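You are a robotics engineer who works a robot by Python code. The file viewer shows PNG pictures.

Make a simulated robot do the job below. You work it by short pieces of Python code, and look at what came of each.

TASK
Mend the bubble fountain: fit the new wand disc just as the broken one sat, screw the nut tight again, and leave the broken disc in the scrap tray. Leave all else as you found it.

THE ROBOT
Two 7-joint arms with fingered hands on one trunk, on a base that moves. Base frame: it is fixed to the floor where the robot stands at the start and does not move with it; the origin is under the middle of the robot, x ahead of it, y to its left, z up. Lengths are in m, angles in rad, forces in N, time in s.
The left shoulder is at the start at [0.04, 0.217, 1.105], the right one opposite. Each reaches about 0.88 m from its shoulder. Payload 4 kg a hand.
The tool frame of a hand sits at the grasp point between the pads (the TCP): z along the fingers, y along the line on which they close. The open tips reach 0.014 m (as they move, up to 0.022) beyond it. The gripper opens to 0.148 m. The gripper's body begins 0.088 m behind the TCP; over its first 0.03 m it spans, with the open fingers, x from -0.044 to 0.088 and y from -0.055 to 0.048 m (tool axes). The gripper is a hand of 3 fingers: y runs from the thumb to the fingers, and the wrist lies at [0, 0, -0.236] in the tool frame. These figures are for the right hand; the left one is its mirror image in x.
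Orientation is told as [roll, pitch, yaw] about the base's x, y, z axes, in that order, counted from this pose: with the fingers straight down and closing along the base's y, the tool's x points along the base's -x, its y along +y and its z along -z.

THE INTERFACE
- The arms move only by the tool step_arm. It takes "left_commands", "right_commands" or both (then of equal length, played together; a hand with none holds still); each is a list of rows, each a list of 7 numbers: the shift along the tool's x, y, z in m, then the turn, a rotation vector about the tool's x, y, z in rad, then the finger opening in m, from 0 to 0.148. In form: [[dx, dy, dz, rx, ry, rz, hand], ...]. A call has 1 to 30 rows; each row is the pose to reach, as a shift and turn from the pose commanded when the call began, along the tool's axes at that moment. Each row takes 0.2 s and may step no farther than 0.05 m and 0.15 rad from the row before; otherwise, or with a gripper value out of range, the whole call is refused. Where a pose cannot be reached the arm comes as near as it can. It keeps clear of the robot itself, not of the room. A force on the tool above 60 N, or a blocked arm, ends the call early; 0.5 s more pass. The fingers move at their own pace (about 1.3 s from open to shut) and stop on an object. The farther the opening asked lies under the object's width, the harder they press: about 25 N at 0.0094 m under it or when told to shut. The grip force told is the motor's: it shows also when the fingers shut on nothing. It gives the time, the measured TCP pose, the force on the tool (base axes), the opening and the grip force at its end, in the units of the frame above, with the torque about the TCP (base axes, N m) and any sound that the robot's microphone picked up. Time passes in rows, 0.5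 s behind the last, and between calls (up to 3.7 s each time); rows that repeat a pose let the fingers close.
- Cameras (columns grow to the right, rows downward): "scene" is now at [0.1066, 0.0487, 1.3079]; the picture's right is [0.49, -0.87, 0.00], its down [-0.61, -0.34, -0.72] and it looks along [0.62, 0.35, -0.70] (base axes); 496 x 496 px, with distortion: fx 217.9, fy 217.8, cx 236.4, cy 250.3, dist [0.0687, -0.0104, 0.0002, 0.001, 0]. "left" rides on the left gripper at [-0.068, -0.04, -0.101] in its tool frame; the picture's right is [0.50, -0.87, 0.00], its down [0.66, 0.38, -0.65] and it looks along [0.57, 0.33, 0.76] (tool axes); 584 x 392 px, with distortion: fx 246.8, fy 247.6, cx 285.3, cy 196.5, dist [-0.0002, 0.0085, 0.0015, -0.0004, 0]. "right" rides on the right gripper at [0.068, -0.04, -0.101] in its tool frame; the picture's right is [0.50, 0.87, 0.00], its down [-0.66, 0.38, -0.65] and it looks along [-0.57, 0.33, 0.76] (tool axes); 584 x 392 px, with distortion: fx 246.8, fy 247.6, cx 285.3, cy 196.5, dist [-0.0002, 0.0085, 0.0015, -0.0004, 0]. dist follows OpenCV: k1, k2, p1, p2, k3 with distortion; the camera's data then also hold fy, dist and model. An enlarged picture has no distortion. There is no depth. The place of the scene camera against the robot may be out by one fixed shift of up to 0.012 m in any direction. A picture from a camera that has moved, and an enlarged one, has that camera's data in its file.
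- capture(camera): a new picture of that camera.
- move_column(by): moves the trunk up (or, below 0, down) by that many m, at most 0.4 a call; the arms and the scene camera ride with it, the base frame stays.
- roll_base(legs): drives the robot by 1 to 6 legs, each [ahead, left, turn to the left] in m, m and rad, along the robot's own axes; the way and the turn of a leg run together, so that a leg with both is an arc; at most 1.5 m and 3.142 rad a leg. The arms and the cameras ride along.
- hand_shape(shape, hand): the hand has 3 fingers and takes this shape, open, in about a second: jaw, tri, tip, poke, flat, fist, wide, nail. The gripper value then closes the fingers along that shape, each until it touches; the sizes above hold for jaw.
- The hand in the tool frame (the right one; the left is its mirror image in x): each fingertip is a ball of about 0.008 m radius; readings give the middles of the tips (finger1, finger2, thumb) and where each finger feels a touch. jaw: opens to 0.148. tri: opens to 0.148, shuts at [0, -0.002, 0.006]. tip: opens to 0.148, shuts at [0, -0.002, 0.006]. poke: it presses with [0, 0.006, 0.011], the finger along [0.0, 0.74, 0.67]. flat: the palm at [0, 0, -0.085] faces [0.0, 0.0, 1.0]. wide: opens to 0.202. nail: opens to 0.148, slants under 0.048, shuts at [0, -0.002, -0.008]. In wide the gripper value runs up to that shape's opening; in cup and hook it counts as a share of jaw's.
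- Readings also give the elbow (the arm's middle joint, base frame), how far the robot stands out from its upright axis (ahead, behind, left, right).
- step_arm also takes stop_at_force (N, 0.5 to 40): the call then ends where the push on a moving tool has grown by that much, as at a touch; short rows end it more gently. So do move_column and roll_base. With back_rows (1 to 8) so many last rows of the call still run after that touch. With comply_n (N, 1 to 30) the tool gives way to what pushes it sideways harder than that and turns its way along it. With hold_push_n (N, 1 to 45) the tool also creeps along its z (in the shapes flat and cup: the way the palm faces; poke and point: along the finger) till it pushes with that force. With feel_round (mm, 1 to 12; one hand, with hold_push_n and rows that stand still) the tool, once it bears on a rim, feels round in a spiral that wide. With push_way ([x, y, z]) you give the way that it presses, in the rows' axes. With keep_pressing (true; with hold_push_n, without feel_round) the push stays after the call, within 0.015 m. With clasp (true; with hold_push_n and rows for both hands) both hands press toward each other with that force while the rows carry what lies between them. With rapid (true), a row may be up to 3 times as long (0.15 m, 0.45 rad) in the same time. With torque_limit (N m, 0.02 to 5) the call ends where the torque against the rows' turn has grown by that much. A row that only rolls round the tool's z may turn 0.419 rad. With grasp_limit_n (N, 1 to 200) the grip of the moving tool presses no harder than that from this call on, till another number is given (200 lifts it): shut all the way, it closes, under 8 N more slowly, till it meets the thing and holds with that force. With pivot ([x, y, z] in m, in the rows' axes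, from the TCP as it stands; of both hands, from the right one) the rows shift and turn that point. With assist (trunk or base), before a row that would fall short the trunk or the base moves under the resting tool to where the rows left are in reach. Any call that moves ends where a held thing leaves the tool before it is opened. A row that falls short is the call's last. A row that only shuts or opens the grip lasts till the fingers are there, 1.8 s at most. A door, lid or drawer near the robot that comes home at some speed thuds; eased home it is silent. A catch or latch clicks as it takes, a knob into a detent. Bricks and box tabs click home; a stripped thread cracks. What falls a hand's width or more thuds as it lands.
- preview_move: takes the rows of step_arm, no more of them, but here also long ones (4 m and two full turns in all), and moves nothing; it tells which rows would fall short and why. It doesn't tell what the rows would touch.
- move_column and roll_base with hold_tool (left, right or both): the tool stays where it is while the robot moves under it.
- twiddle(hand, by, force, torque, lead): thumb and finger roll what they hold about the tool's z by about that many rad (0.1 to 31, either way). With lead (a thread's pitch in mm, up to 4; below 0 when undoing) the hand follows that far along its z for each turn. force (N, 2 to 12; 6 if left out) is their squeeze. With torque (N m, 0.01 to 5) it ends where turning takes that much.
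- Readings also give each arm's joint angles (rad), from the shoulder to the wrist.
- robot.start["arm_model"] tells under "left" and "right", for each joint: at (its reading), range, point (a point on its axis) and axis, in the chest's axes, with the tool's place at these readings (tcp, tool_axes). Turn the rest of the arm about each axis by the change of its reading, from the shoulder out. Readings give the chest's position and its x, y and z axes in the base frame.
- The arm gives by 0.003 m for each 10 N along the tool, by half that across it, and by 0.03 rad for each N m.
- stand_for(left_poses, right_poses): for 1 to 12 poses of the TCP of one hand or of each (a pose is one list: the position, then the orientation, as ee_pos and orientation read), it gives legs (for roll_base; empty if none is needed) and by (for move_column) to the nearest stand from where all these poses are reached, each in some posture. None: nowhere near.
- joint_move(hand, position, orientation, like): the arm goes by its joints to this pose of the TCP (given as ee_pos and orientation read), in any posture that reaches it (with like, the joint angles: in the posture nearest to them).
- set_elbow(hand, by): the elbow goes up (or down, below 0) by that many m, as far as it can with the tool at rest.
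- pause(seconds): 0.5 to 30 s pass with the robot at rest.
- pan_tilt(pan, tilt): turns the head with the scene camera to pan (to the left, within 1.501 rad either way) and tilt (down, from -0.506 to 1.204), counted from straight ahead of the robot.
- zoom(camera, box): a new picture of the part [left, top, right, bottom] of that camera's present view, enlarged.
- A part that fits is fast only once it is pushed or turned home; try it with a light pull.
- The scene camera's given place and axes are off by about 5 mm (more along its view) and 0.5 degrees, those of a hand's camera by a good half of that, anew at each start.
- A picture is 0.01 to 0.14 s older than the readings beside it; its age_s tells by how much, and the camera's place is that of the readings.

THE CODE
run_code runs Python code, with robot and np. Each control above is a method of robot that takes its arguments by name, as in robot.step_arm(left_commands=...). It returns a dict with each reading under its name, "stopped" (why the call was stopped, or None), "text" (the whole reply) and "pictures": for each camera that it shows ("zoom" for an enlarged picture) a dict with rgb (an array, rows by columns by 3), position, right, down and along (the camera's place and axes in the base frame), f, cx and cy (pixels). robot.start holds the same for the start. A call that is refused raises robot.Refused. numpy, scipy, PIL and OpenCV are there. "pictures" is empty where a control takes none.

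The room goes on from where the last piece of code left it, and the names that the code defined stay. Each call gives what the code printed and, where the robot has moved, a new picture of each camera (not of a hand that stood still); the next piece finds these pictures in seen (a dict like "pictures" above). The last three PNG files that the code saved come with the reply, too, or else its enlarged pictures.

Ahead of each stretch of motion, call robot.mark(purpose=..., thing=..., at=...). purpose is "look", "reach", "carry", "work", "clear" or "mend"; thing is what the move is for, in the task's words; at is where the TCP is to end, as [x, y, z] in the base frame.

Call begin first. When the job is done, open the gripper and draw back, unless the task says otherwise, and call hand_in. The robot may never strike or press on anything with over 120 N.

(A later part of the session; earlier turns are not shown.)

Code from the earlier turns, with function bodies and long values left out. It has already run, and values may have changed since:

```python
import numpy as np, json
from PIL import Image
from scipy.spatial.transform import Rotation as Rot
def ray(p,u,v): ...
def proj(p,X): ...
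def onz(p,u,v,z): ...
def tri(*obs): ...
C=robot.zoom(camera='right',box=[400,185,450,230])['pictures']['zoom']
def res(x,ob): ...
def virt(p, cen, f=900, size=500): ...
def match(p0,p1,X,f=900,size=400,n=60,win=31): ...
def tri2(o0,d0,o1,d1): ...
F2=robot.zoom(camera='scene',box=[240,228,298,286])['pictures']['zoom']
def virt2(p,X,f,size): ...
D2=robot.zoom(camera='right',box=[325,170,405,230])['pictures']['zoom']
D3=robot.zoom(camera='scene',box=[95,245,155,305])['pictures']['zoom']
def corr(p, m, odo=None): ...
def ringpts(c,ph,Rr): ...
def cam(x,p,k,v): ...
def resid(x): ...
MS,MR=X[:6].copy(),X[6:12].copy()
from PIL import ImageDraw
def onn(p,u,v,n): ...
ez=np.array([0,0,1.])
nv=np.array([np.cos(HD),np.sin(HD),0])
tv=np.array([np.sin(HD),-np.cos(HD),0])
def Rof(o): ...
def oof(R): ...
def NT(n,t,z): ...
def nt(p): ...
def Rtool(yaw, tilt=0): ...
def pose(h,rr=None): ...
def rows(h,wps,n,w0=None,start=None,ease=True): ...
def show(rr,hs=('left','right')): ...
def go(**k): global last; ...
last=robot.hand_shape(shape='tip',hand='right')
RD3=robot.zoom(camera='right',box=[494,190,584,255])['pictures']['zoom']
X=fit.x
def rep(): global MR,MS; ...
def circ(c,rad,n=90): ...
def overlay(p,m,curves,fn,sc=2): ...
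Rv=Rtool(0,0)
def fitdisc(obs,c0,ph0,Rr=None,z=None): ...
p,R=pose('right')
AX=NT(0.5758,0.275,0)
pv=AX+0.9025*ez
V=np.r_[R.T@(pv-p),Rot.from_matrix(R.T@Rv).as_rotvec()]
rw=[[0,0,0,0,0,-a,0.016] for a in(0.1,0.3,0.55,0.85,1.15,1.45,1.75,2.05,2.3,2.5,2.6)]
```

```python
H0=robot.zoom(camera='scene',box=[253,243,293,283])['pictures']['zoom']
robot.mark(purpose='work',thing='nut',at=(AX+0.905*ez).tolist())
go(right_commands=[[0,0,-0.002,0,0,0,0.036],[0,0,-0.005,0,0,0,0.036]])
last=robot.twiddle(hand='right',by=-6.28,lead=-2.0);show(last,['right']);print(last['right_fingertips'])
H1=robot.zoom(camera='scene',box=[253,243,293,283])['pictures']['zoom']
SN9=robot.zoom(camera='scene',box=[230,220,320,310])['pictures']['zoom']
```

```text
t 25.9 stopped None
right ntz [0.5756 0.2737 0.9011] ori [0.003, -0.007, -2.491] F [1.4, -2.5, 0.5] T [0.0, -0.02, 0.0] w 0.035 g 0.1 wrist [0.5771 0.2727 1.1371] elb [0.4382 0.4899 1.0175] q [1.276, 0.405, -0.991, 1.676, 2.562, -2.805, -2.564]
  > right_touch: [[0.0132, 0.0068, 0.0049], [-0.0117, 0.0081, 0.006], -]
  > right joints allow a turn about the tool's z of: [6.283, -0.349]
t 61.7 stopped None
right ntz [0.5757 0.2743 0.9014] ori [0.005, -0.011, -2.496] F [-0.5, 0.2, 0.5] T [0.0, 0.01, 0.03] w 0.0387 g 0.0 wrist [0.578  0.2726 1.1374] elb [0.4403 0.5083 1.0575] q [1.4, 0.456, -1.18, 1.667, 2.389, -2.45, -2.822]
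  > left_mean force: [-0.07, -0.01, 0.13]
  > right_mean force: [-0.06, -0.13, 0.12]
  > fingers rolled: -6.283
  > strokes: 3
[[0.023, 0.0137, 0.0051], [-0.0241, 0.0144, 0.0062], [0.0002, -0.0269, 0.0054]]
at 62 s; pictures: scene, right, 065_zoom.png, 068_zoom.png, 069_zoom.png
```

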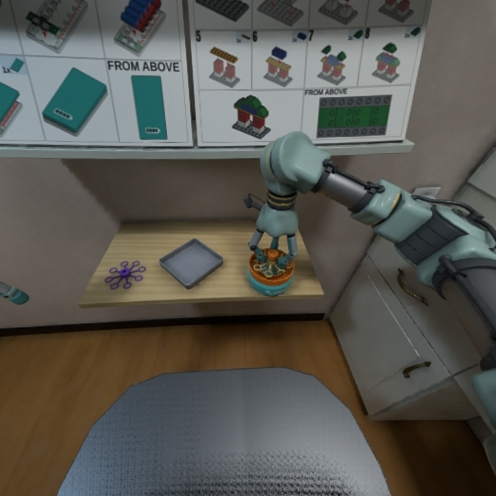

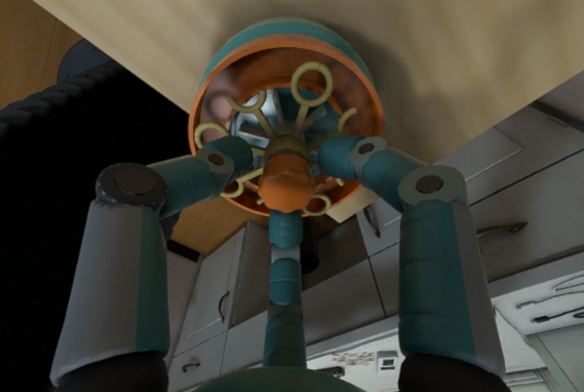

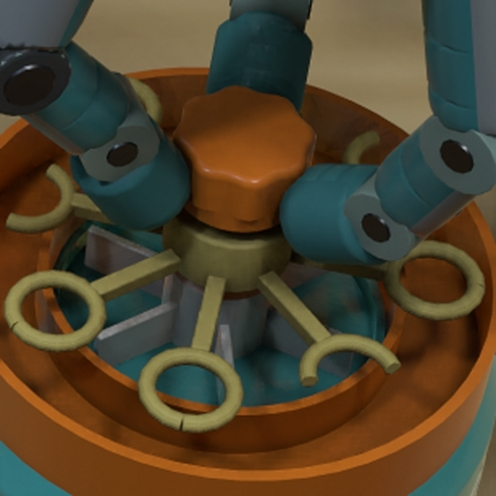

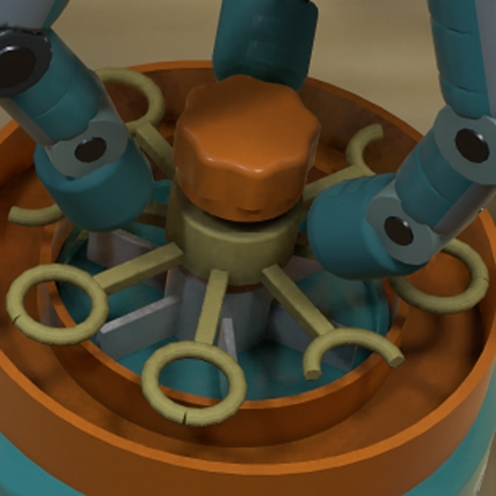

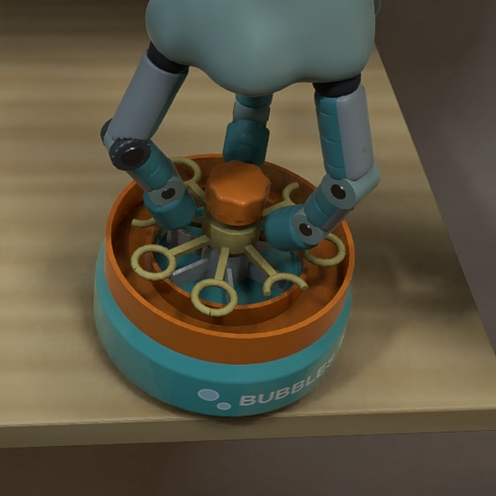

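```python
def axz(p,m,u,v,ax):
    o,d=ray(corr(p,m),u,v);l=((ax[:2]-o[:2])@d[:2])/(d[:2]@d[:2]);return (o+l*d)
for H,L,top in((H0,[(55,310),(191,389),(435,281)],(246,134)),(H1,[(57,303),(194,382),(441,274)],(248,123))):
    Yh=fitdisc([(H,MS,L)],AX+0.8745*ez,3.2,z=0.8745);print(H['position'],nt(axz(H,MS,*top,Yh)))
print(nt(axz(F2,MS,262,117,X[19:22])))
RN9=robot.zoom(camera='right',box=[175,30,405,225])['pictures']['zoom']
```

```text
disc [0.5767 0.2741 0.8745] phase 3.2278 res [ 0.2 -0.1 -0.1  0.1 -0.  -0.1]
[ 0.2288 -0.0673  1.3068] [0.5767 0.2741 0.906 ]
disc [0.5768 0.2743 0.8745] phase 3.2245 res [ 0.5 -0.2 -0.   0.1 -0.5  0.1]
[ 0.2295 -0.0665  1.3043] [0.577  0.2737 0.9069]
[0.6256 0.2739 0.9051]
at 62 s; pictures: 071_zoom.png
```

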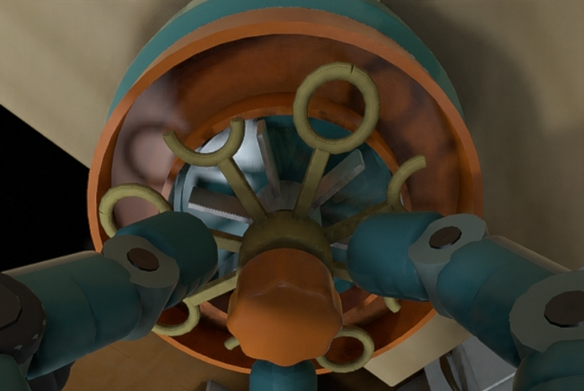

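```python
def rollseq(total,vmax=0.41):
    n=int(np.ceil(abs(total)/vmax))+2
    w=np.ones(n);w[0]=w[-1]=0.35;w[1]=w[-2]=0.75
    while abs(total)/w.sum()>vmax: w=np.r_[w[:2],1,w[2:]]
    return np.cumsum(w)/w.sum()*total
p,R=pose('right');tg=NT(0.576,0.2742,0.9062)
robot.mark(purpose='work',thing='nut',at=tg.tolist())
d=R.T@(tg-p)
seq=rollseq(5.9)
rw=[(d*min(1,(i+1)/1)).tolist()+[0,0,float(a),0.042] for i,a in enumerate(seq)]
rw.append(rw[-1][:6]+[0.016])
print(robot.preview_move(right_commands=rw)['text'])
```

```text
every row is in reach
right fingertips at the last pose, as now bent (base frame): [[0.662, 0.001, 0.901], [0.638, -0.039, 0.901], [0.615, 0.003, 0.9]]
at 62 s; pictures: scene
```

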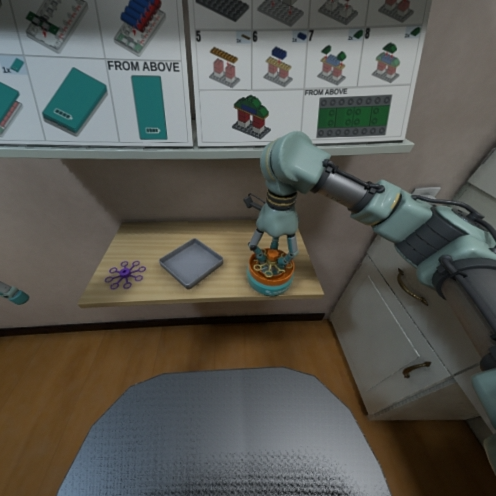

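```python
go(right_commands=rw[:-1],grasp_limit_n=15)
RN10=robot.zoom(camera='right',box=[175,30,405,225])['pictures']['zoom']
H2=robot.zoom(camera='scene',box=[253,243,293,283])['pictures']['zoom']
```

```text
t 65.7 stopped None
right ntz [0.5775 0.2738 0.9053] ori [0.0, -0.011, -2.115] F [0.1, -0.2, 0.0] T [0.01, -0.01, -0.02] w 0.0415 g 0.1 wrist [0.5796 0.2723 1.1413] elb [0.4187 0.4826 1.247 ] q [2.058, 0.382, -2.201, 1.658, 2.414, -1.356, 2.382]
  > right joints allow a turn about the tool's z of: [0.873, -6.283]
at 66 s; pictures: scene, right, 075_zoom.png, 076_zoom.png
```

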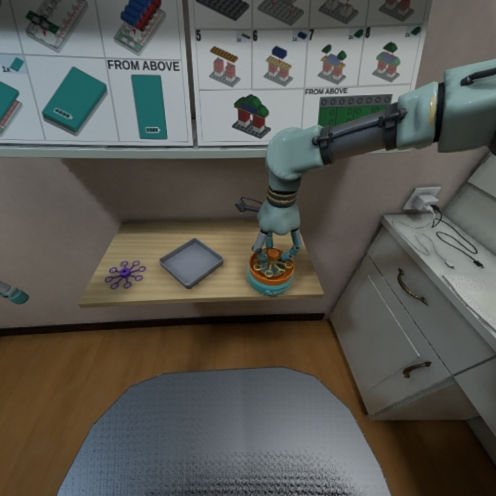

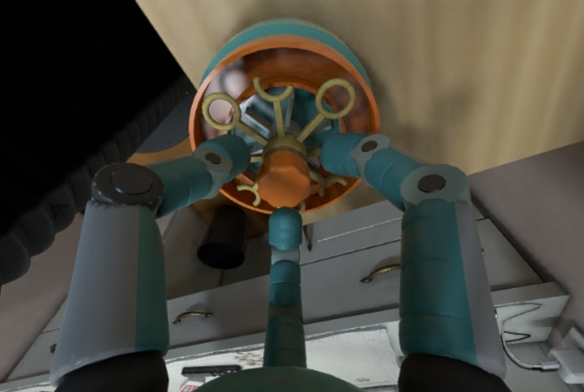

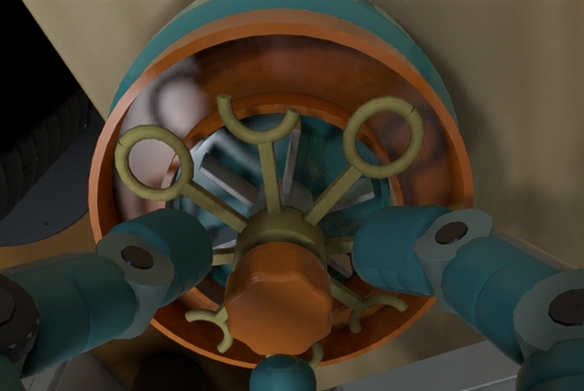

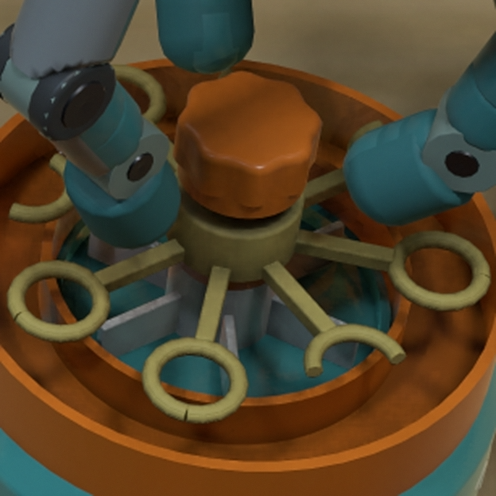

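```python
p,R=pose('right');d=(R.T@(NT(0.5763,0.2741,0.9058)-p)).tolist()
robot.mark(purpose='work',thing='nut',at=NT(0.5763,0.2741,0.907).tolist())
go(right_commands=[d+[0,0,0,0.016]])
seq=rollseq(-5.9)
go(right_commands=[[0,0,0,0,0,float(a),0.016] for a in seq],hold_push_n=1.5,push_way=[0,0,-1],torque_limit=0.3);print(last['right_fingertips'])
H3=robot.zoom(camera='scene',box=[253,238,293,278])['pictures']['zoom']
RN11=robot.zoom(camera='right',box=[175,30,405,225])['pictures']['zoom']
```

```text
t 66.6 stopped None
right ntz [0.5746 0.2743 0.9069] ori [-0.002, -0.011, -2.115] F [-0.1, 1.1, 0.6] T [0.02, 0.0, -0.01] w 0.0213 g 12.2 wrist [0.577  0.2732 1.1429] elb [0.4172 0.4838 1.2488] q [2.063, 0.384, -2.201, 1.667, 2.412, -1.353, 2.386]
  > right_touch: [[0.0115, 0.0086, 0.0077], [-0.0132, 0.0081, 0.0072], [0.0001, -0.014, 0.0071]]
  > right joints allow a turn about the tool's z of: [0.873, -6.283]
t 71.1 stopped None
right ntz [0.5749 0.2745 0.908 ] ori [0.001, -0.009, -2.496] F [-0.9, 0.9, 0.0] T [0.01, 0.0, -0.06] w 0.0232 g 14.9 wrist [0.577  0.2738 1.144 ] elb [0.4404 0.4932 1.0329] q [1.326, 0.421, -1.037, 1.669, 2.534, -2.712, -2.625]
  > right_touch: [[0.0117, 0.0069, 0.0053], [-0.0135, 0.008, 0.0058], [-0.0012, -0.0132, 0.0059]]
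  > right joints allow a turn about the tool's z of: [6.283, -0.349]
[[0.0162, 0.0098, 0.0041], [-0.0179, 0.0095, 0.0066], [0.0, -0.0184, 0.0067]]
at 71 s; pictures: scene, right, 080_zoom.png, 081_zoom.png
```

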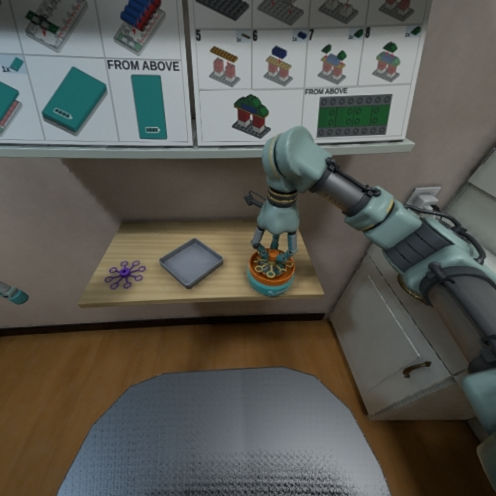

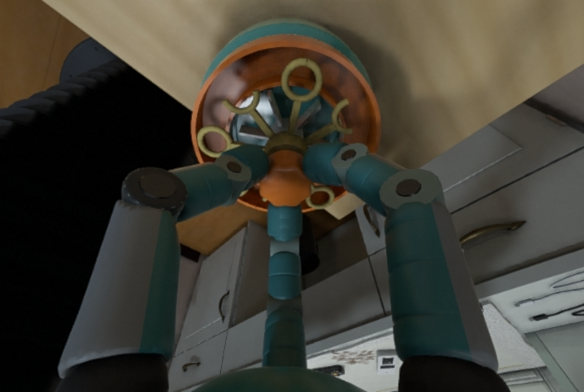

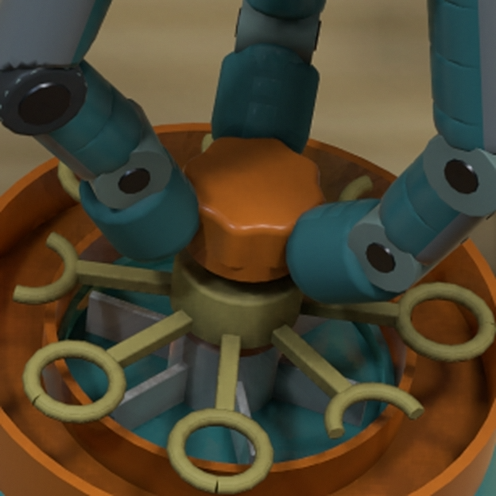

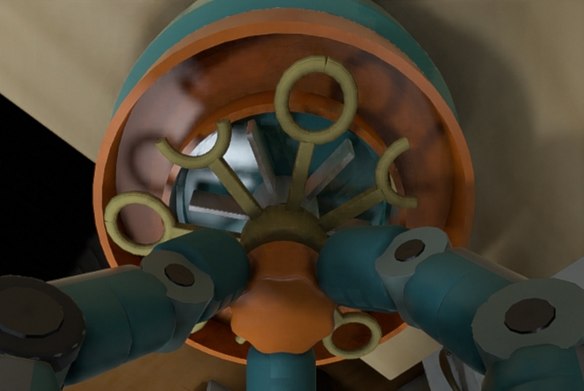

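```python
for H,L,top in((H2,[(58,301),(195,379),(441,271)],(249,120)),(H3,[(74,380),(220,450),(446,320)],(255,185))):
    Yh=fitdisc([(H,MS,L)],AX+0.8745*ez,3.2,z=0.8745);print(H['position'],nt(axz(H,MS,*top,Yh)))
```

```text
disc [0.5768 0.2741 0.8745] phase 3.2287 res [ 0.3 -0.3 -0.   0.3 -0.3  0. ]
[ 0.2294 -0.0663  1.3033] [0.577  0.2736 0.9069]
disc [0.5758 0.2748 0.8745] phase 3.3313 res [ 0.2 -0.1  0.2 -0.1 -0.3  0.3]
[ 0.2296 -0.0665  1.3033] [0.5758 0.2748 0.9071]
at 71 s; pictures: none, as the robot has not moved
```

```python
def side(p,m,ctr,half=0.026,size=360):
    pc=corr(p,m);dist=np.linalg.norm(ctr-pc['position'])
    return virt(pc,ctr-pc['position'],f=size/2/half*dist,size=size)['rgb']
items=[(F2,X[19:22]),(H0,NT(0.5767,0.2741,0.8745)),(H2,NT(0.5768,0.2741,0.8745)),(H3,NT(0.5758,0.2748,0.8745))]
ims=[side(p,MS,c+0.016*ez) for p,c in items]
im=Image.fromarray(np.clip(np.hstack(ims).astype(float)*1.5,0,255).astype(np.uint8));d=ImageDraw.Draw(im)
for y in range(0,360,20): d.line([(0,y),(1440,y)],fill=(255,255,255) if y%100==0 else None,width=1) if y%100==0 else [d.line([(x,y),(x+8,y)],fill='white') for x in range(0,1440,360)]
im.save('cmp.png')
```

```text
at 71 s; pictures: cmp.png
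```

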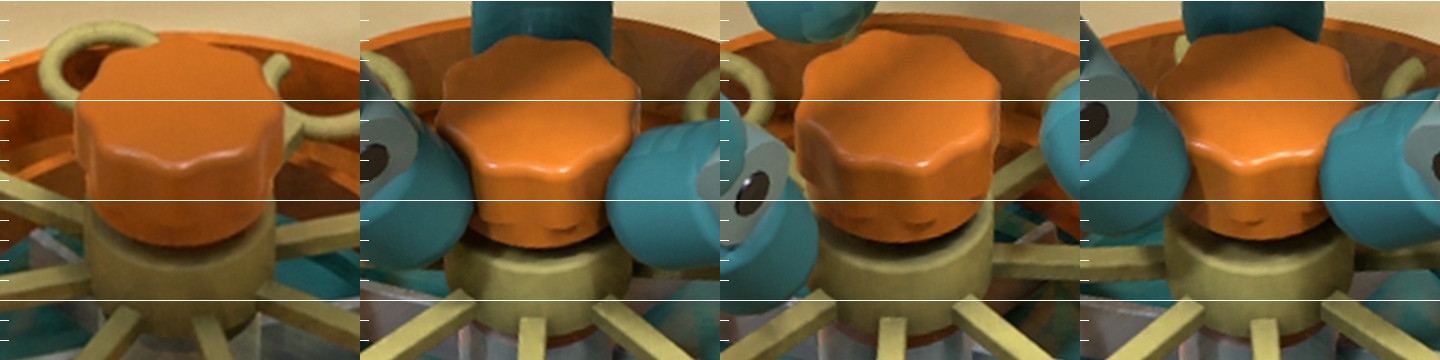

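```python
p,R=pose('right')
robot.mark(purpose='work',thing='nut',at=(p+0.003*ez).tolist())
go(right_commands=[[0,0,-a,0,0,0,0.016] for a in(0.0006,0.0012,0.0018,0.0024,0.003)],stop_at_force=3)
H4=robot.zoom(camera='scene',box=[253,238,293,278])['pictures']['zoom']
```

```text
t 72.6 stopped stopped in row 5 (right hand): the force on the tool changed by as much as was asked; the commanded pose now lies on the row's line, as far along as the tool got
right ntz [0.5763 0.2751 0.9082] ori [0.001, -0.007, -2.498] F [2.4, -0.3, -0.4] T [-0.01, 0.0, 0.01] w 0.0232 g 14.7 wrist [0.5779 0.2745 1.1442] elb [0.44   0.5002 1.0382] q [1.332, 0.428, -1.059, 1.67, 2.489, -2.656, -2.672]
  > right_touch: [[0.0122, 0.0073, 0.0056], [-0.0133, 0.0077, 0.0058], [-0.0008, -0.0119, 0.0064]]
  > right joints allow a turn about the tool's z of: [6.283, -0.349]
  > stopped in row 5 (right hand): the force on the tool changed by as much as was asked; the commanded pose now lies on the row's line, as far along as the tool got
at 73 s; pictures: scene, 084_zoom.png
```

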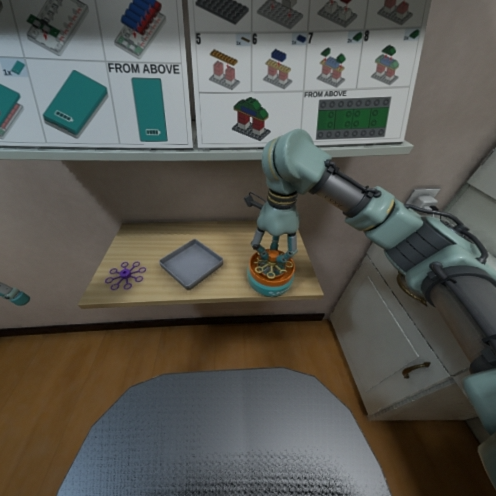

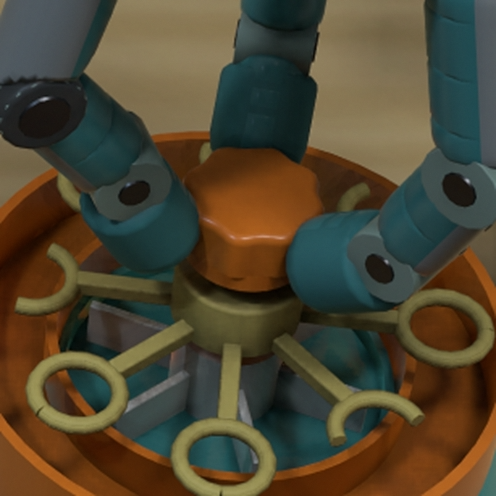

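```python
def stroke_back(total,tg,w=0.042):
    p,R=pose('right');d=R.T@(tg-p)
    seq=rollseq(total)
    rw=[(0*d).tolist()+[0,0,0,w]]+[(d).tolist()+[0,0,float(a),w] for a in seq]
    return go(right_commands=rw)
def stroke(total,tg,lead,endpull=0.0,**k):
    p,R=pose('right');d=R.T@(tg-p)
    seq=rollseq(total)
    rw=[d.tolist()+[0,0,0,0.016]]+[(d+[0,0,lead*a/(2*np.pi)]).tolist()+[0,0,float(a),0.016] for a in seq]
    rw[-1][2]-=endpull
    return go(right_commands=rw,**k)
robot.mark(purpose='work',thing='nut',at=NT(0.5755,0.2747,0.9085).tolist())
stroke_back(5.9,NT(0.5755,0.2747,0.9075))
H5=robot.zoom(camera='scene',box=[253,238,293,278])['pictures']['zoom']
stroke(-5.9,NT(0.5755,0.2747,0.9075),0.001,torque_limit=0.3)
H6=robot.zoom(camera='scene',box=[253,238,293,278])['pictures']['zoom']
```

```text
t 77.7 stopped None
right ntz [0.5744 0.2745 0.9077] ori [0.001, -0.011, -2.113] F [0.4, -0.5, -0.4] T [0.01, -0.01, -0.04] w 0.0427 g 0.0 wrist [0.5764 0.2728 1.1437] elb [0.4165 0.4826 1.2527] q [2.066, 0.382, -2.21, 1.672, 2.41, -1.342, 2.381]
  > right joints allow a turn about the tool's z of: [0.873, -6.283]
t 81.8 stopped None
right ntz [0.5764 0.2744 0.9066] ori [0.003, -0.013, -2.493] F [-1.0, 0.5, -2.8] T [0.05, 0.0, 0.01] w 0.0273 g 15.3 wrist [0.5792 0.2731 1.1426] elb [0.4416 0.5034 1.0496] q [1.388, 0.445, -1.129, 1.662, 2.454, -2.546, -2.754]
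  > right_touch: [[0.0129, 0.0068, 0.0048], [-0.0135, 0.0064, 0.0055], [0.0001, -0.0134, 0.0054]]
  > right joints allow a turn about the tool's z of: [6.283, -0.349]
at 82 s; pictures: scene, right, 087_zoom.png, 089_zoom.png
```

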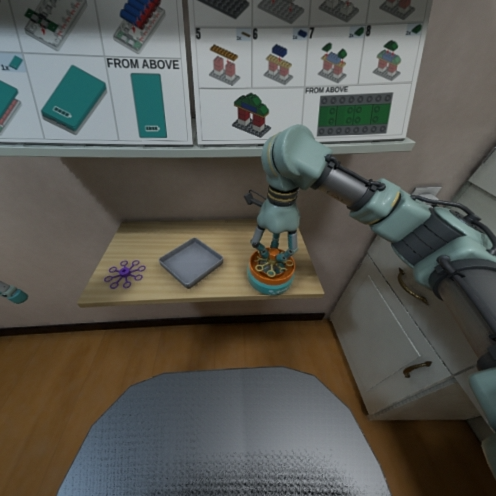

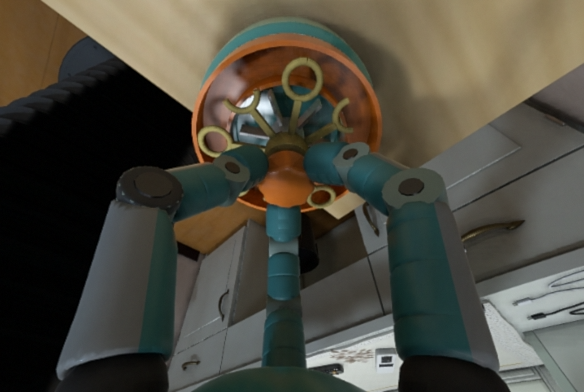

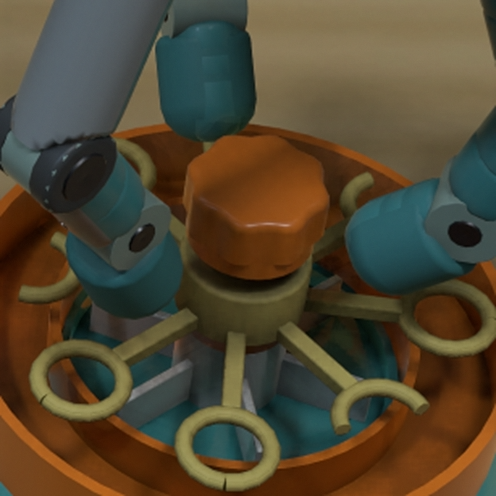

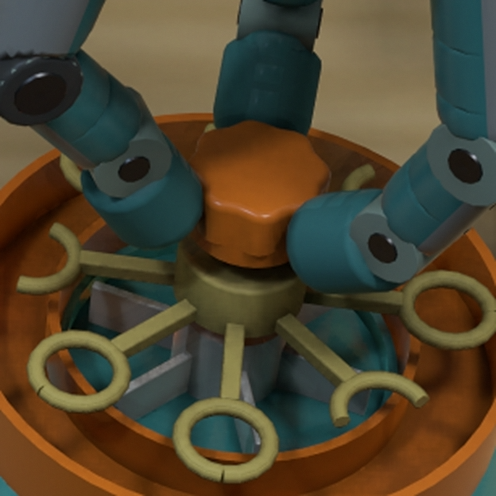

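```python
cs=[]
for H,L in((H5,[(80,379),(227,447),(447,317)]),(H6,[(78,371),(226,440),(448,309)])):
    cs.append(fitdisc([(H,MS,L)],AX+0.8745*ez,3.3,z=0.8745)[:3])
items=[(H2,NT(0.5768,0.2741,0.8745)),(H3,NT(0.5758,0.2748,0.8745)),(H5,cs[0]),(H6,cs[1])]
def cmp(items):
    ims=[side(p,MS,c+0.016*ez) for p,c in items]
    im=Image.fromarray(np.clip(np.hstack(ims).astype(float)*1.5,0,255).astype(np.uint8));d=ImageDraw.Draw(im)
    for y in (30,160,240,280): d.line([(0,y),(1440,y)],fill='white')
    im.save('cmp.png')
cmp(items)
```

```text
disc [0.5773 0.2757 0.8745] phase 3.3446 res [-0.   0.  -0.1  0.1  0.2 -0.2]
disc [0.5767 0.2751 0.8745] phase 3.3429 res [ 0.2  0.1 -0.1 -0.1 -0.   0. ]
at 82 s; pictures: cmp.png
```

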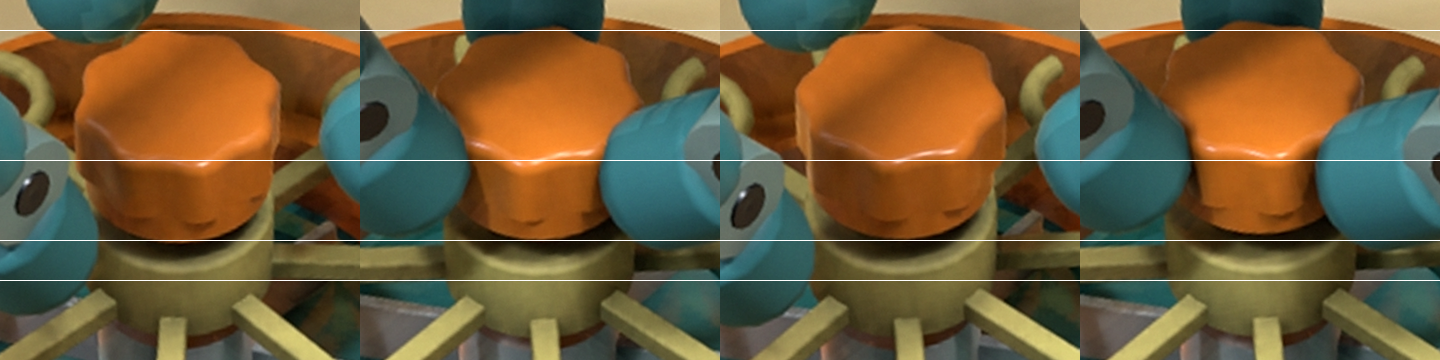

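```python
turns=3.3;zg=0.9085
def undo_once():
    global turns,zg
    tg=NT(0.5757,0.2748,zg)
    robot.mark(purpose='work',thing='nut',at=tg.tolist())
    stroke_back(5.9,tg)
    rr=stroke(-5.9,tg,0.001,endpull=0.0005,torque_limit=0.3)
    turns+=0.94;zg+=0.0009
    return rr
rr=undo_once()
H7=robot.zoom(camera='scene',box=[253,238,293,278])['pictures']['zoom']
if rr['stopped'] is None and rr['right_contact_force'][2]<-1.6:
    rr=undo_once()
    H8=robot.zoom(camera='scene',box=[253,238,293,278])['pictures']['zoom']
print(turns)
```

```text
t 86.9 stopped None
right ntz [0.5734 0.2752 0.9102] ori [-0.002, -0.01, -2.113] F [-0.7, -0.2, 0.0] T [0.02, -0.03, 0.0] w 0.0424 g 0.0 wrist [0.5756 0.2742 1.1462] elb [0.4178 0.4841 1.2481] q [2.063, 0.391, -2.192, 1.67, 2.41, -1.365, 2.395]
  > right joints allow a turn about the tool's z of: [0.873, -6.283]
t 91.2 stopped None
right ntz [0.5767 0.2771 0.9091] ori [0.005, -0.011, -2.489] F [-2.4, -2.0, 0.0] T [-0.04, 0.01, 0.01] w 0.0287 g 15.2 wrist [0.579  0.2754 1.1451] elb [0.4392 0.4992 1.0492] q [1.381, 0.442, -1.124, 1.655, 2.447, -2.552, -2.765]
  > right_touch: [[0.0112, 0.0069, 0.0054], [-0.0143, 0.0073, 0.0042], [0.0001, -0.014, 0.0052]]
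  > right joints allow a turn about the tool's z of: [6.283, -0.349]
4.24
at 91 s; pictures: scene, 093_zoom.png
```

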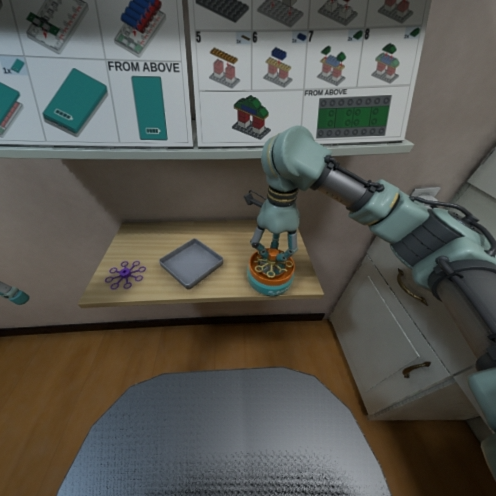

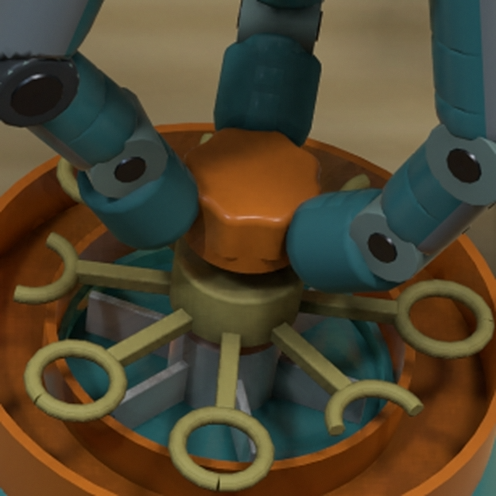

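```python
p,R=pose('right')
robot.mark(purpose='work',thing='nut',at=(p+0.006*ez).tolist())
lat=R.T@(-0.001*nv)
go(right_commands=[(lat+[0,0,-a]).tolist()+[0,0,0,0.016] for a in(0.0007,0.0014,0.0021,0.0028,0.0036,0.0046,0.006)],stop_at_force=4)
H8=robot.zoom(camera='scene',box=[253,238,293,278])['pictures']['zoom']
```

```text
t 93.1 stopped None
right ntz [0.5759 0.2751 0.9154] ori [0.003, -0.013, -2.493] F [0.5, 0.0, -0.3] T [-0.01, 0.03, 0.0] w 0.0291 g 15.0 wrist [0.5787 0.2737 1.1514] elb [0.4437 0.5034 1.0585] q [1.401, 0.445, -1.134, 1.66, 2.464, -2.545, -2.754]
  > right_touch: [[0.012, 0.0077, 0.0053], [-0.0144, 0.0071, 0.0053], [0.0, -0.0136, 0.0044]]
  > right joints allow a turn about the tool's z of: [6.283, -0.349]
at 93 s; pictures: scene, right, 096_zoom.png
```

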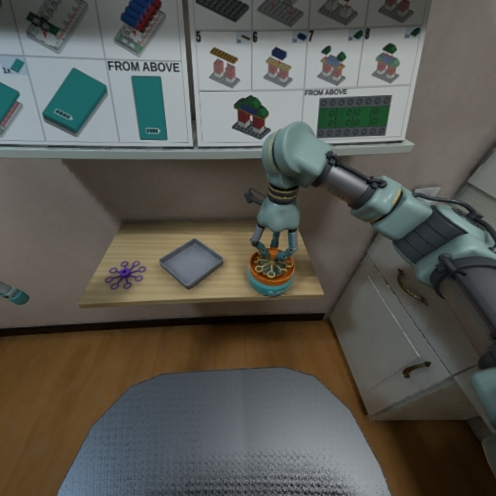

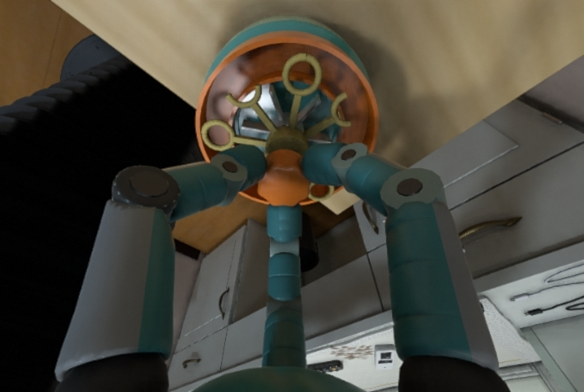

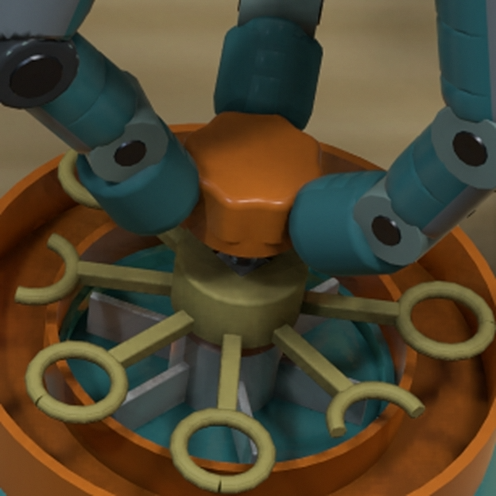

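```python
RREF=robot.zoom(camera='right',box=[185,35,385,215])['pictures']['zoom'];PREF,RRREF=pose('right')
Yh=fitdisc([(H8,MS,[(75,380),(222,449),(446,319)])],AX+0.8745*ez,3.3,z=0.8745)
p,R=pose('right')
PARK=NT(0.55,0.45,0.96)
rr_=rows('right',[(p+0.022*ez,R,0.016),(NT(0.568,0.32,0.955),R,0.016),(PARK,R,0.016)],10,w0=0.016)
PSI=1.215
preL=NT(0.5758,0.275,0.93)
rl=rows('left',[(NT(0.5,0.0,0.965),Rtool(0.65),0.09),(NT(0.565,0.23,0.955),Rtool(1.13),0.05),(preL,Rtool(PSI),0.045)],19)
rr_+= [rr_[-1]]*(len(rl)-len(rr_))
print(np.abs(np.linalg.norm(np.diff(np.array(rl)[:,:3],axis=0),axis=1)).max())
print(robot.preview_move(left_commands=rl,right_commands=rr_)['text'])
```

```text
disc [0.5772 0.2752 0.8745] phase 3.3357 res [ 0.4 -0.1 -0.  -0.1 -0.4  0.2]
0.040313324921398094
every row is in reach
left fingertips at the last pose, as now bent (base frame): [[0.591, 0.054, 0.925], [0.601, -0.087, 0.925], [0.719, -0.008, 0.925]]
right fingertips at the last pose, as now bent (base frame): [[0.705, -0.179, 0.955], [0.678, -0.2, 0.955], [0.675, -0.166, 0.956]]
at 93 s; pictures: scene, 098_zoom.png
```

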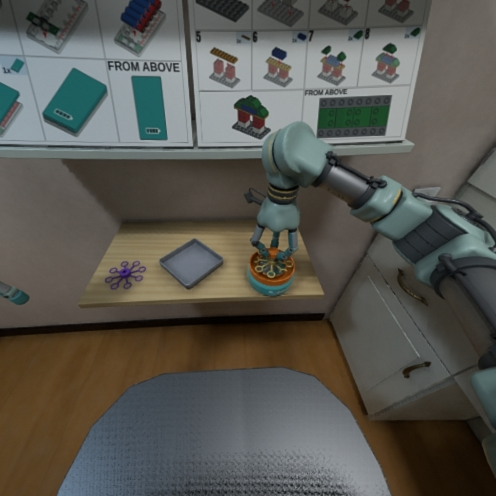

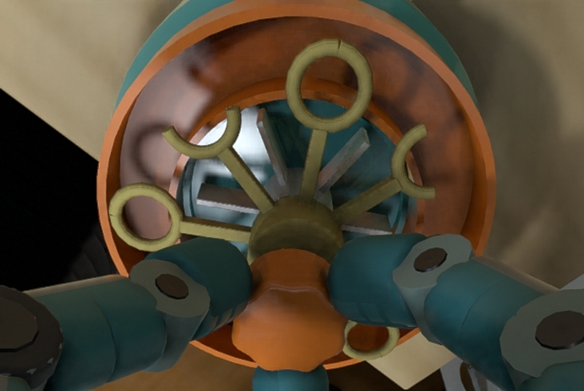

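```python
robot.mark(purpose='reach',thing='broken disc (the right hand takes the nut aside)',at=preL.tolist())
go(left_commands=rl,right_commands=rr_);print(last['left_fingertips'])
LH1=robot.zoom(camera='left',box=[185,15,395,195])['pictures']['zoom']
H9=robot.zoom(camera='scene',box=[253,243,293,283])['pictures']['zoom']
```

```text
t 98.6 stopped None
left ntz [0.5728 0.2739 0.9312] ori [0.003, 0.001, 1.64] F [-1.0, 0.5, 0.1] T [-0.01, 0.02, 0.04] w 0.0447 g 0.1 wrist [0.5735 0.2739 1.1672] elb [0.4551 0.0216 1.1126] q [1.501, -0.159, -1.297, 1.138, -2.573, 2.255, 0.094]
right ntz [0.5509 0.4483 0.9604] ori [0.001, -0.013, -2.495] F [-0.3, -0.4, 0.2] T [-0.02, 0.01, 0.01] w 0.0291 g 15.1 wrist [0.5539 0.4474 1.1964] elb [0.3658 0.6234 1.0884] q [1.349, 0.84, -1.005, 1.78, 2.616, -2.66, -2.932]
  > right_touch: [[0.0124, 0.0065, 0.0051], [-0.0134, 0.0066, 0.0052], [0.0, -0.0159, 0.005]]
  > left joints allow a turn about the tool's z of: [3.316, -3.142]
  > right joints allow a turn about the tool's z of: [6.283, -0.175]
[[-0.0265, 0.0149, 0.0063], [0.0262, 0.0157, 0.0055], [-0.0002, -0.0303, 0.0059]]
at 99 s; pictures: scene, right, left, 102_zoom.png, 103_zoom.png
```

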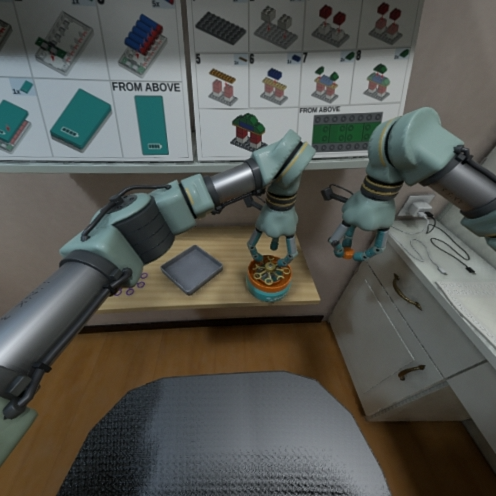

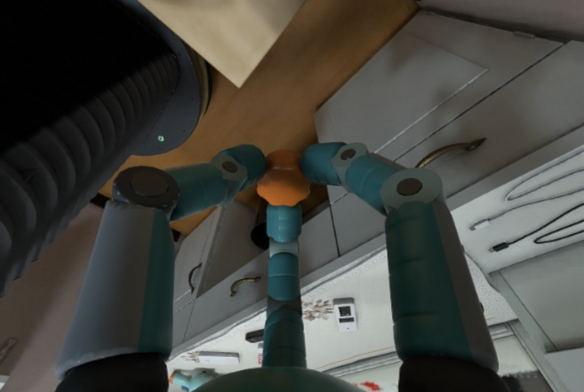

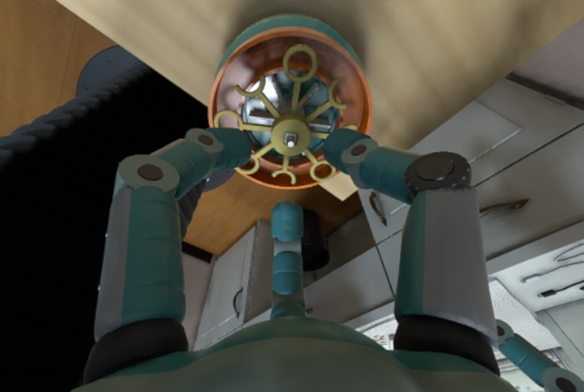

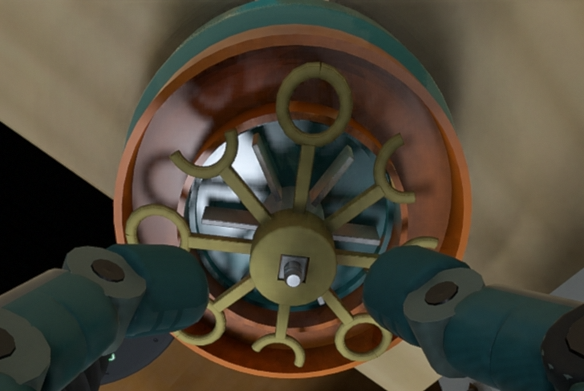

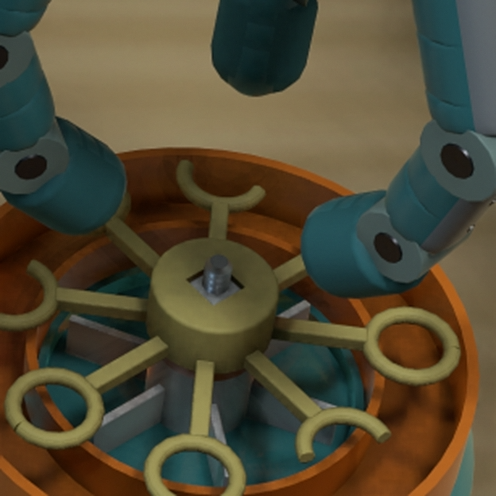

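```python
LH2=robot.zoom(camera='left',box=[260,112,322,162])['pictures']['zoom']
ML=np.zeros(6)
Ya=fitdisc([(H9,MS,[(54,407),(194,476),(412,342)])],AX+0.8745*ez,3.3,z=0.8745)
Yb=fitdisc([(LH1,ML,[(314,104),(363,338)])],AX+0.8745*ez,3.3,z=0.8745)
Yc=fitdisc([(LH1,ML,[(314,104),(363,338)])],AX+0.8745*ez,3.3)
print('stud top',nt(axz(H9,MS,218,260,Ya)),nt(axz(LH1,ML,293,280,Yb)))
print('hub top',nt(axz(H9,MS,213,286,Ya)),nt(axz(LH1,ML,293,271,Yb)))
def sq(p,m,pts,z):
    P=np.array([onz(corr(p,m),*q,z) for q in pts]);c=P.mean(0);a=np.arctan2(P[:,1]-c[1],P[:,0]-c[0])
    ang=np.angle(np.exp(4j*a).mean())/4
    print('centre',nt(c),'corner angle (base)',round(ang,4),'side',np.linalg.norm(P-np.roll(P,1,0),axis=1));return c,ang
sq(C,MR,[(285,210),(323,180),(359,197),(320,228)],0.8172)
sq(D2,MR,[(259,242),(294,227),(308,249),(273,265)],0.8172)
sq(RD3,MR,[(406,254),(461,243),(462,261),(406,271)],0.8172)
sq(D3,MS,[(231,227),(248,209),(270,217),(253,236)],0.8172)
print(X[18]%(np.pi/4))
```

```text
disc [0.5772 0.2751 0.8745] phase 3.3449 res [ 0.  -0.   0.5 -0.5 -0.5  0.6]
disc [0.5764 0.2758 0.8745] phase 3.3463 res [-1.7 -5.6  2.3 10.5]
disc [0.575  0.2776 0.8678] phase 3.3453 res [-0.  0. -0.  0.]
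stud top [0.5772 0.275  0.8936] [0.5768 0.2763 0.8913]
hub top [0.5772 0.2748 0.885 ] [0.5768 0.2763 0.8858]
centre [ 0.6111 -0.137   0.8172] corner angle (base) -0.755 side [0.0094 0.0086 0.0092 0.0089]
centre [ 0.6109 -0.139   0.8172] corner angle (base) 0.7672 side [0.0093 0.009  0.0089 0.0093]
centre [ 0.6109 -0.1389  0.8172] corner angle (base) -0.7229 side [0.0085 0.0091 0.0089 0.0094]
centre [ 0.6108 -0.1377  0.8172] corner angle (base) -0.7791 side [0.0099 0.0087 0.0096 0.009 ]
0.026327329055415127
at 99 s; pictures: 105_zoom.png
```

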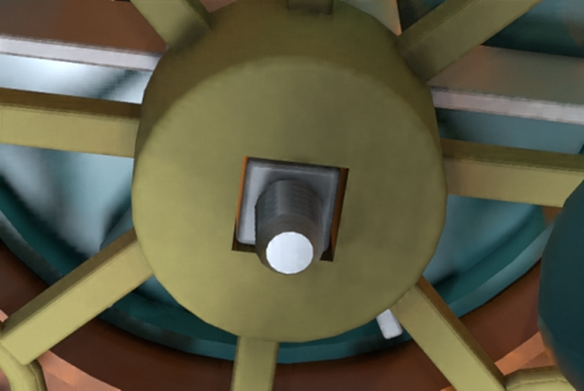

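```python
cY,angY=sq(LH2,ML,[(245,156),(349,168),(333,262),(231,250)],0.88)
sq(H9,MS,[(187,281),(214,268),(240,288),(212,305)],0.886)
print((Ya[3])%(np.pi/4))
p,R=pose('left');AXL=NT(0.5762,0.2753,0)
robot.mark(purpose='reach',thing='broken disc',at=(AXL+0.891*ez).tolist())
go(left_commands=rows('left',[(AXL+0.897*ez,Rtool(PSI),0.038)],5))
p,R=pose('left');d=R.T@(AXL-p*[1,1,0])
go(left_commands=[[d[0],d[1],a,0,0,0,0.038] for a in np.arange(1,13)*0.001],stop_at_force=2)
print(last['left_fingertips'])
LH3=robot.zoom(camera='left',box=[185,95,395,255])['pictures']['zoom']
H10=robot.zoom(camera='scene',box=[250,250,290,290])['pictures']['zoom']
```

```text
centre [0.5751 0.278  0.88  ] corner angle (base) 0.2033 side [0.0091 0.009  0.0092 0.0092]
centre [0.5765 0.2746 0.886 ] corner angle (base) 0.2141 side [0.0084 0.0074 0.0077 0.0083]
0.20331055977258616
t 100.3 stopped None
left ntz [0.5775 0.2785 0.8967] ori [-0.005, -0.003, 1.641] F [0.4, -0.2, 0.6] T [0.01, -0.02, 0.0] w 0.0376 g 0.1 wrist [0.5762 0.2787 1.1327] elb [0.4589 0.0213 1.1042] q [1.48, -0.157, -1.388, 1.121, -2.47, 2.108, 0.176]
  > right_touch: [[0.0117, 0.0067, 0.0052], [-0.0141, 0.0061, 0.005], [0.0005, -0.0138, 0.0048]]
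  > left joints allow a turn about the tool's z of: [3.316, -2.967]
t 103.1 stopped stopped in row 12 (left hand): the force on the tool changed by as much as was asked; the commanded pose now lies on the row's line, as far along as the tool got
left ntz [0.5776 0.2741 0.89  ] ori [-0.005, -0.003, 1.641] F [-1.1, 0.2, 1.9] T [0.0, 0.0, 0.01] w 0.0371 g 0.1 wrist [0.5763 0.2744 1.126 ] elb [0.457  0.0189 1.0981] q [1.463, -0.147, -1.393, 1.138, -2.475, 2.094, 0.19]
  > left_touch: [-, [0.0198, 0.0174, 0.0154], [-0.003, -0.0291, 0.0153]]
  > right_touch: [[0.0117, 0.006, 0.0047], [-0.0135, 0.0059, 0.0047], [0.0001, -0.0154, 0.0055]]
  > left joints allow a turn about the tool's z of: [3.316, -2.967]
  > stopped in row 12 (left hand): the force on the tool changed by as much as was asked; the commanded pose now lies on the row's line, as far along as the tool got
[[-0.0234, 0.0135, 0.0058], [0.023, 0.0134, 0.006], [0.0007, -0.0261, 0.0061]]
at 103 s; pictures: scene, left, 108_zoom.png, 109_zoom.png
```

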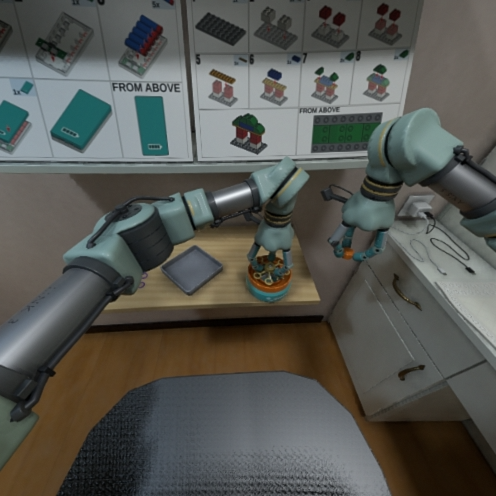

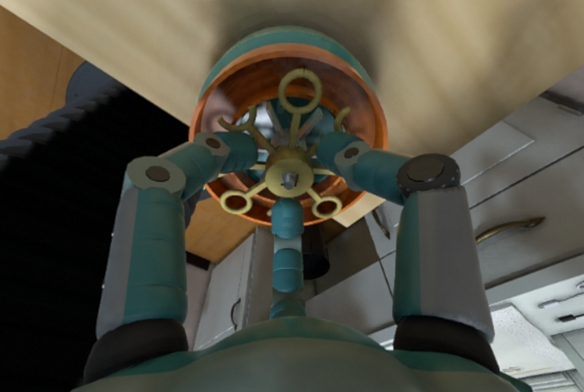

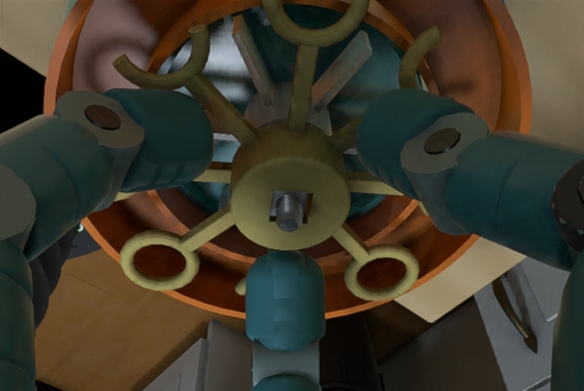

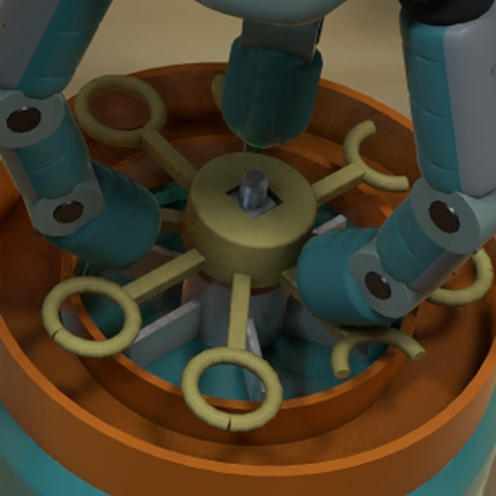

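```python
p,R=pose('left');d=(R.T@(-0.001*nv+0.001*tv)).tolist()
robot.mark(purpose='reach',thing='broken disc',at=(AXL+0.89*ez).tolist())
go(left_commands=[d+[0,0,0,0.038],d+[0,0,0,0.014]],grasp_limit_n=8)
print(last['left_fingertips'])
LH4=robot.zoom(camera='left',box=[185,95,395,255])['pictures']['zoom']
H11=robot.zoom(camera='scene',box=[250,250,290,290])['pictures']['zoom']
```

```text
t 104.3 stopped None
left ntz [0.575  0.2756 0.8887] ori [-0.007, -0.005, 1.641] F [0.4, -0.1, 0.3] T [-0.05, -0.01, 0.04] w 0.0266 g 6.1 wrist [0.573  0.2762 1.1247] elb [0.458  0.0181 1.0967] q [1.463, -0.148, -1.395, 1.141, -2.475, 2.096, 0.194]
  > left_touch: [[-0.0121, 0.0071, 0.0055], [0.0118, 0.0088, 0.0056], [-0.0005, -0.0145, 0.0056]]
  > right_touch: [[0.0122, 0.0062, 0.0046], [-0.0142, 0.0063, 0.0048], [-0.0002, -0.0153, 0.0053]]
  > left joints allow a turn about the tool's z of: [3.316, -2.967]
[[-0.017, 0.0093, 0.0051], [0.0174, 0.0094, 0.0046], [0.0001, -0.0201, 0.0062]]
at 104 s; pictures: scene, left, 112_zoom.png, 113_zoom.png
```

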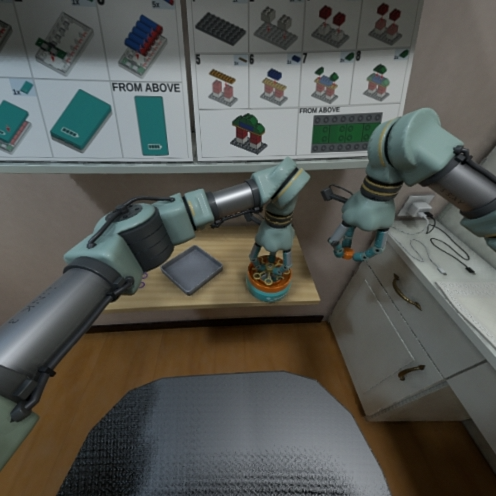

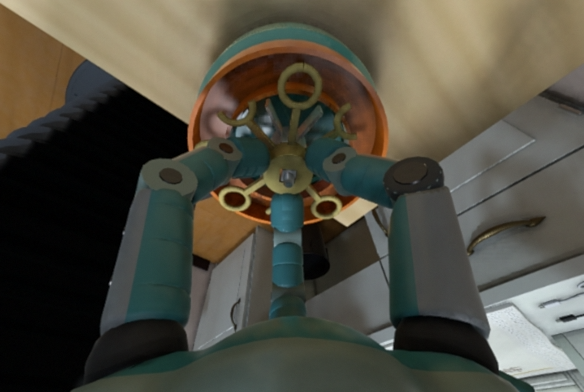

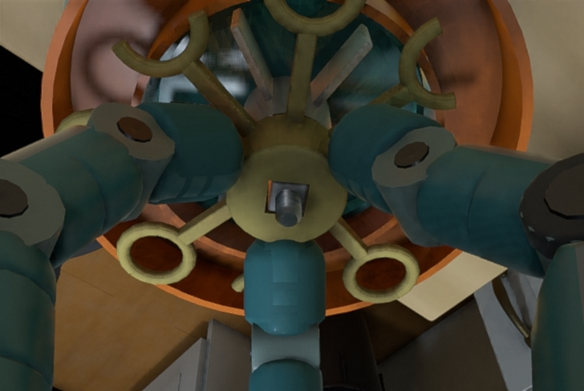

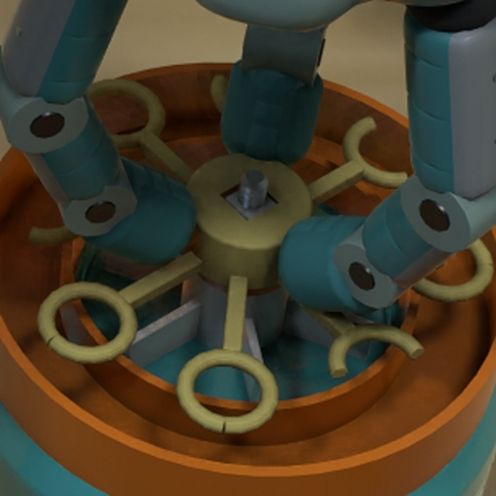

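```python
PSEAT,RSEAT=pose('left')
T1=robot.zoom(camera='scene',box=[150,235,230,305])['pictures']['zoom']
robot.mark(purpose='carry',thing='broken disc',at=(PSEAT+0.032*ez).tolist())
p,R=pose('left')
go(left_commands=[(R.T@(a*ez)).tolist()+[0,0,0,0.014] for a in(0.002,0.005,0.009,0.014,0.019,0.024,0.029,0.033)],stop_at_force=5)
LH5=robot.zoom(camera='left',box=[185,55,395,255])['pictures']['zoom']
H12=robot.zoom(camera='scene',box=[245,240,295,290])['pictures']['zoom']
```

```text
t 106.6 stopped None
left ntz [0.5758 0.2739 0.9205] ori [-0.005, -0.003, 1.641] F [-0.2, 0.2, 0.1] T [-0.01, -0.03, 0.01] w 0.0261 g 8.2 wrist [0.5744 0.2742 1.1565] elb [0.4582 0.0189 1.1191] q [1.527, -0.15, -1.388, 1.134, -2.438, 2.135, 0.175]
  > left_touch: [[-0.0121, 0.0078, 0.0048], [0.0129, 0.0076, 0.0052], [-0.0007, -0.0144, 0.0053]]
  > right_touch: [[0.0122, 0.007, 0.0056], [-0.0135, 0.0058, 0.0049], [0.0002, -0.0131, 0.0055]]
  > left joints allow a turn about the tool's z of: [3.316, -2.967]
at 107 s; pictures: scene, left, 115_zoom.png, 117_zoom.png, 118_zoom.png
```

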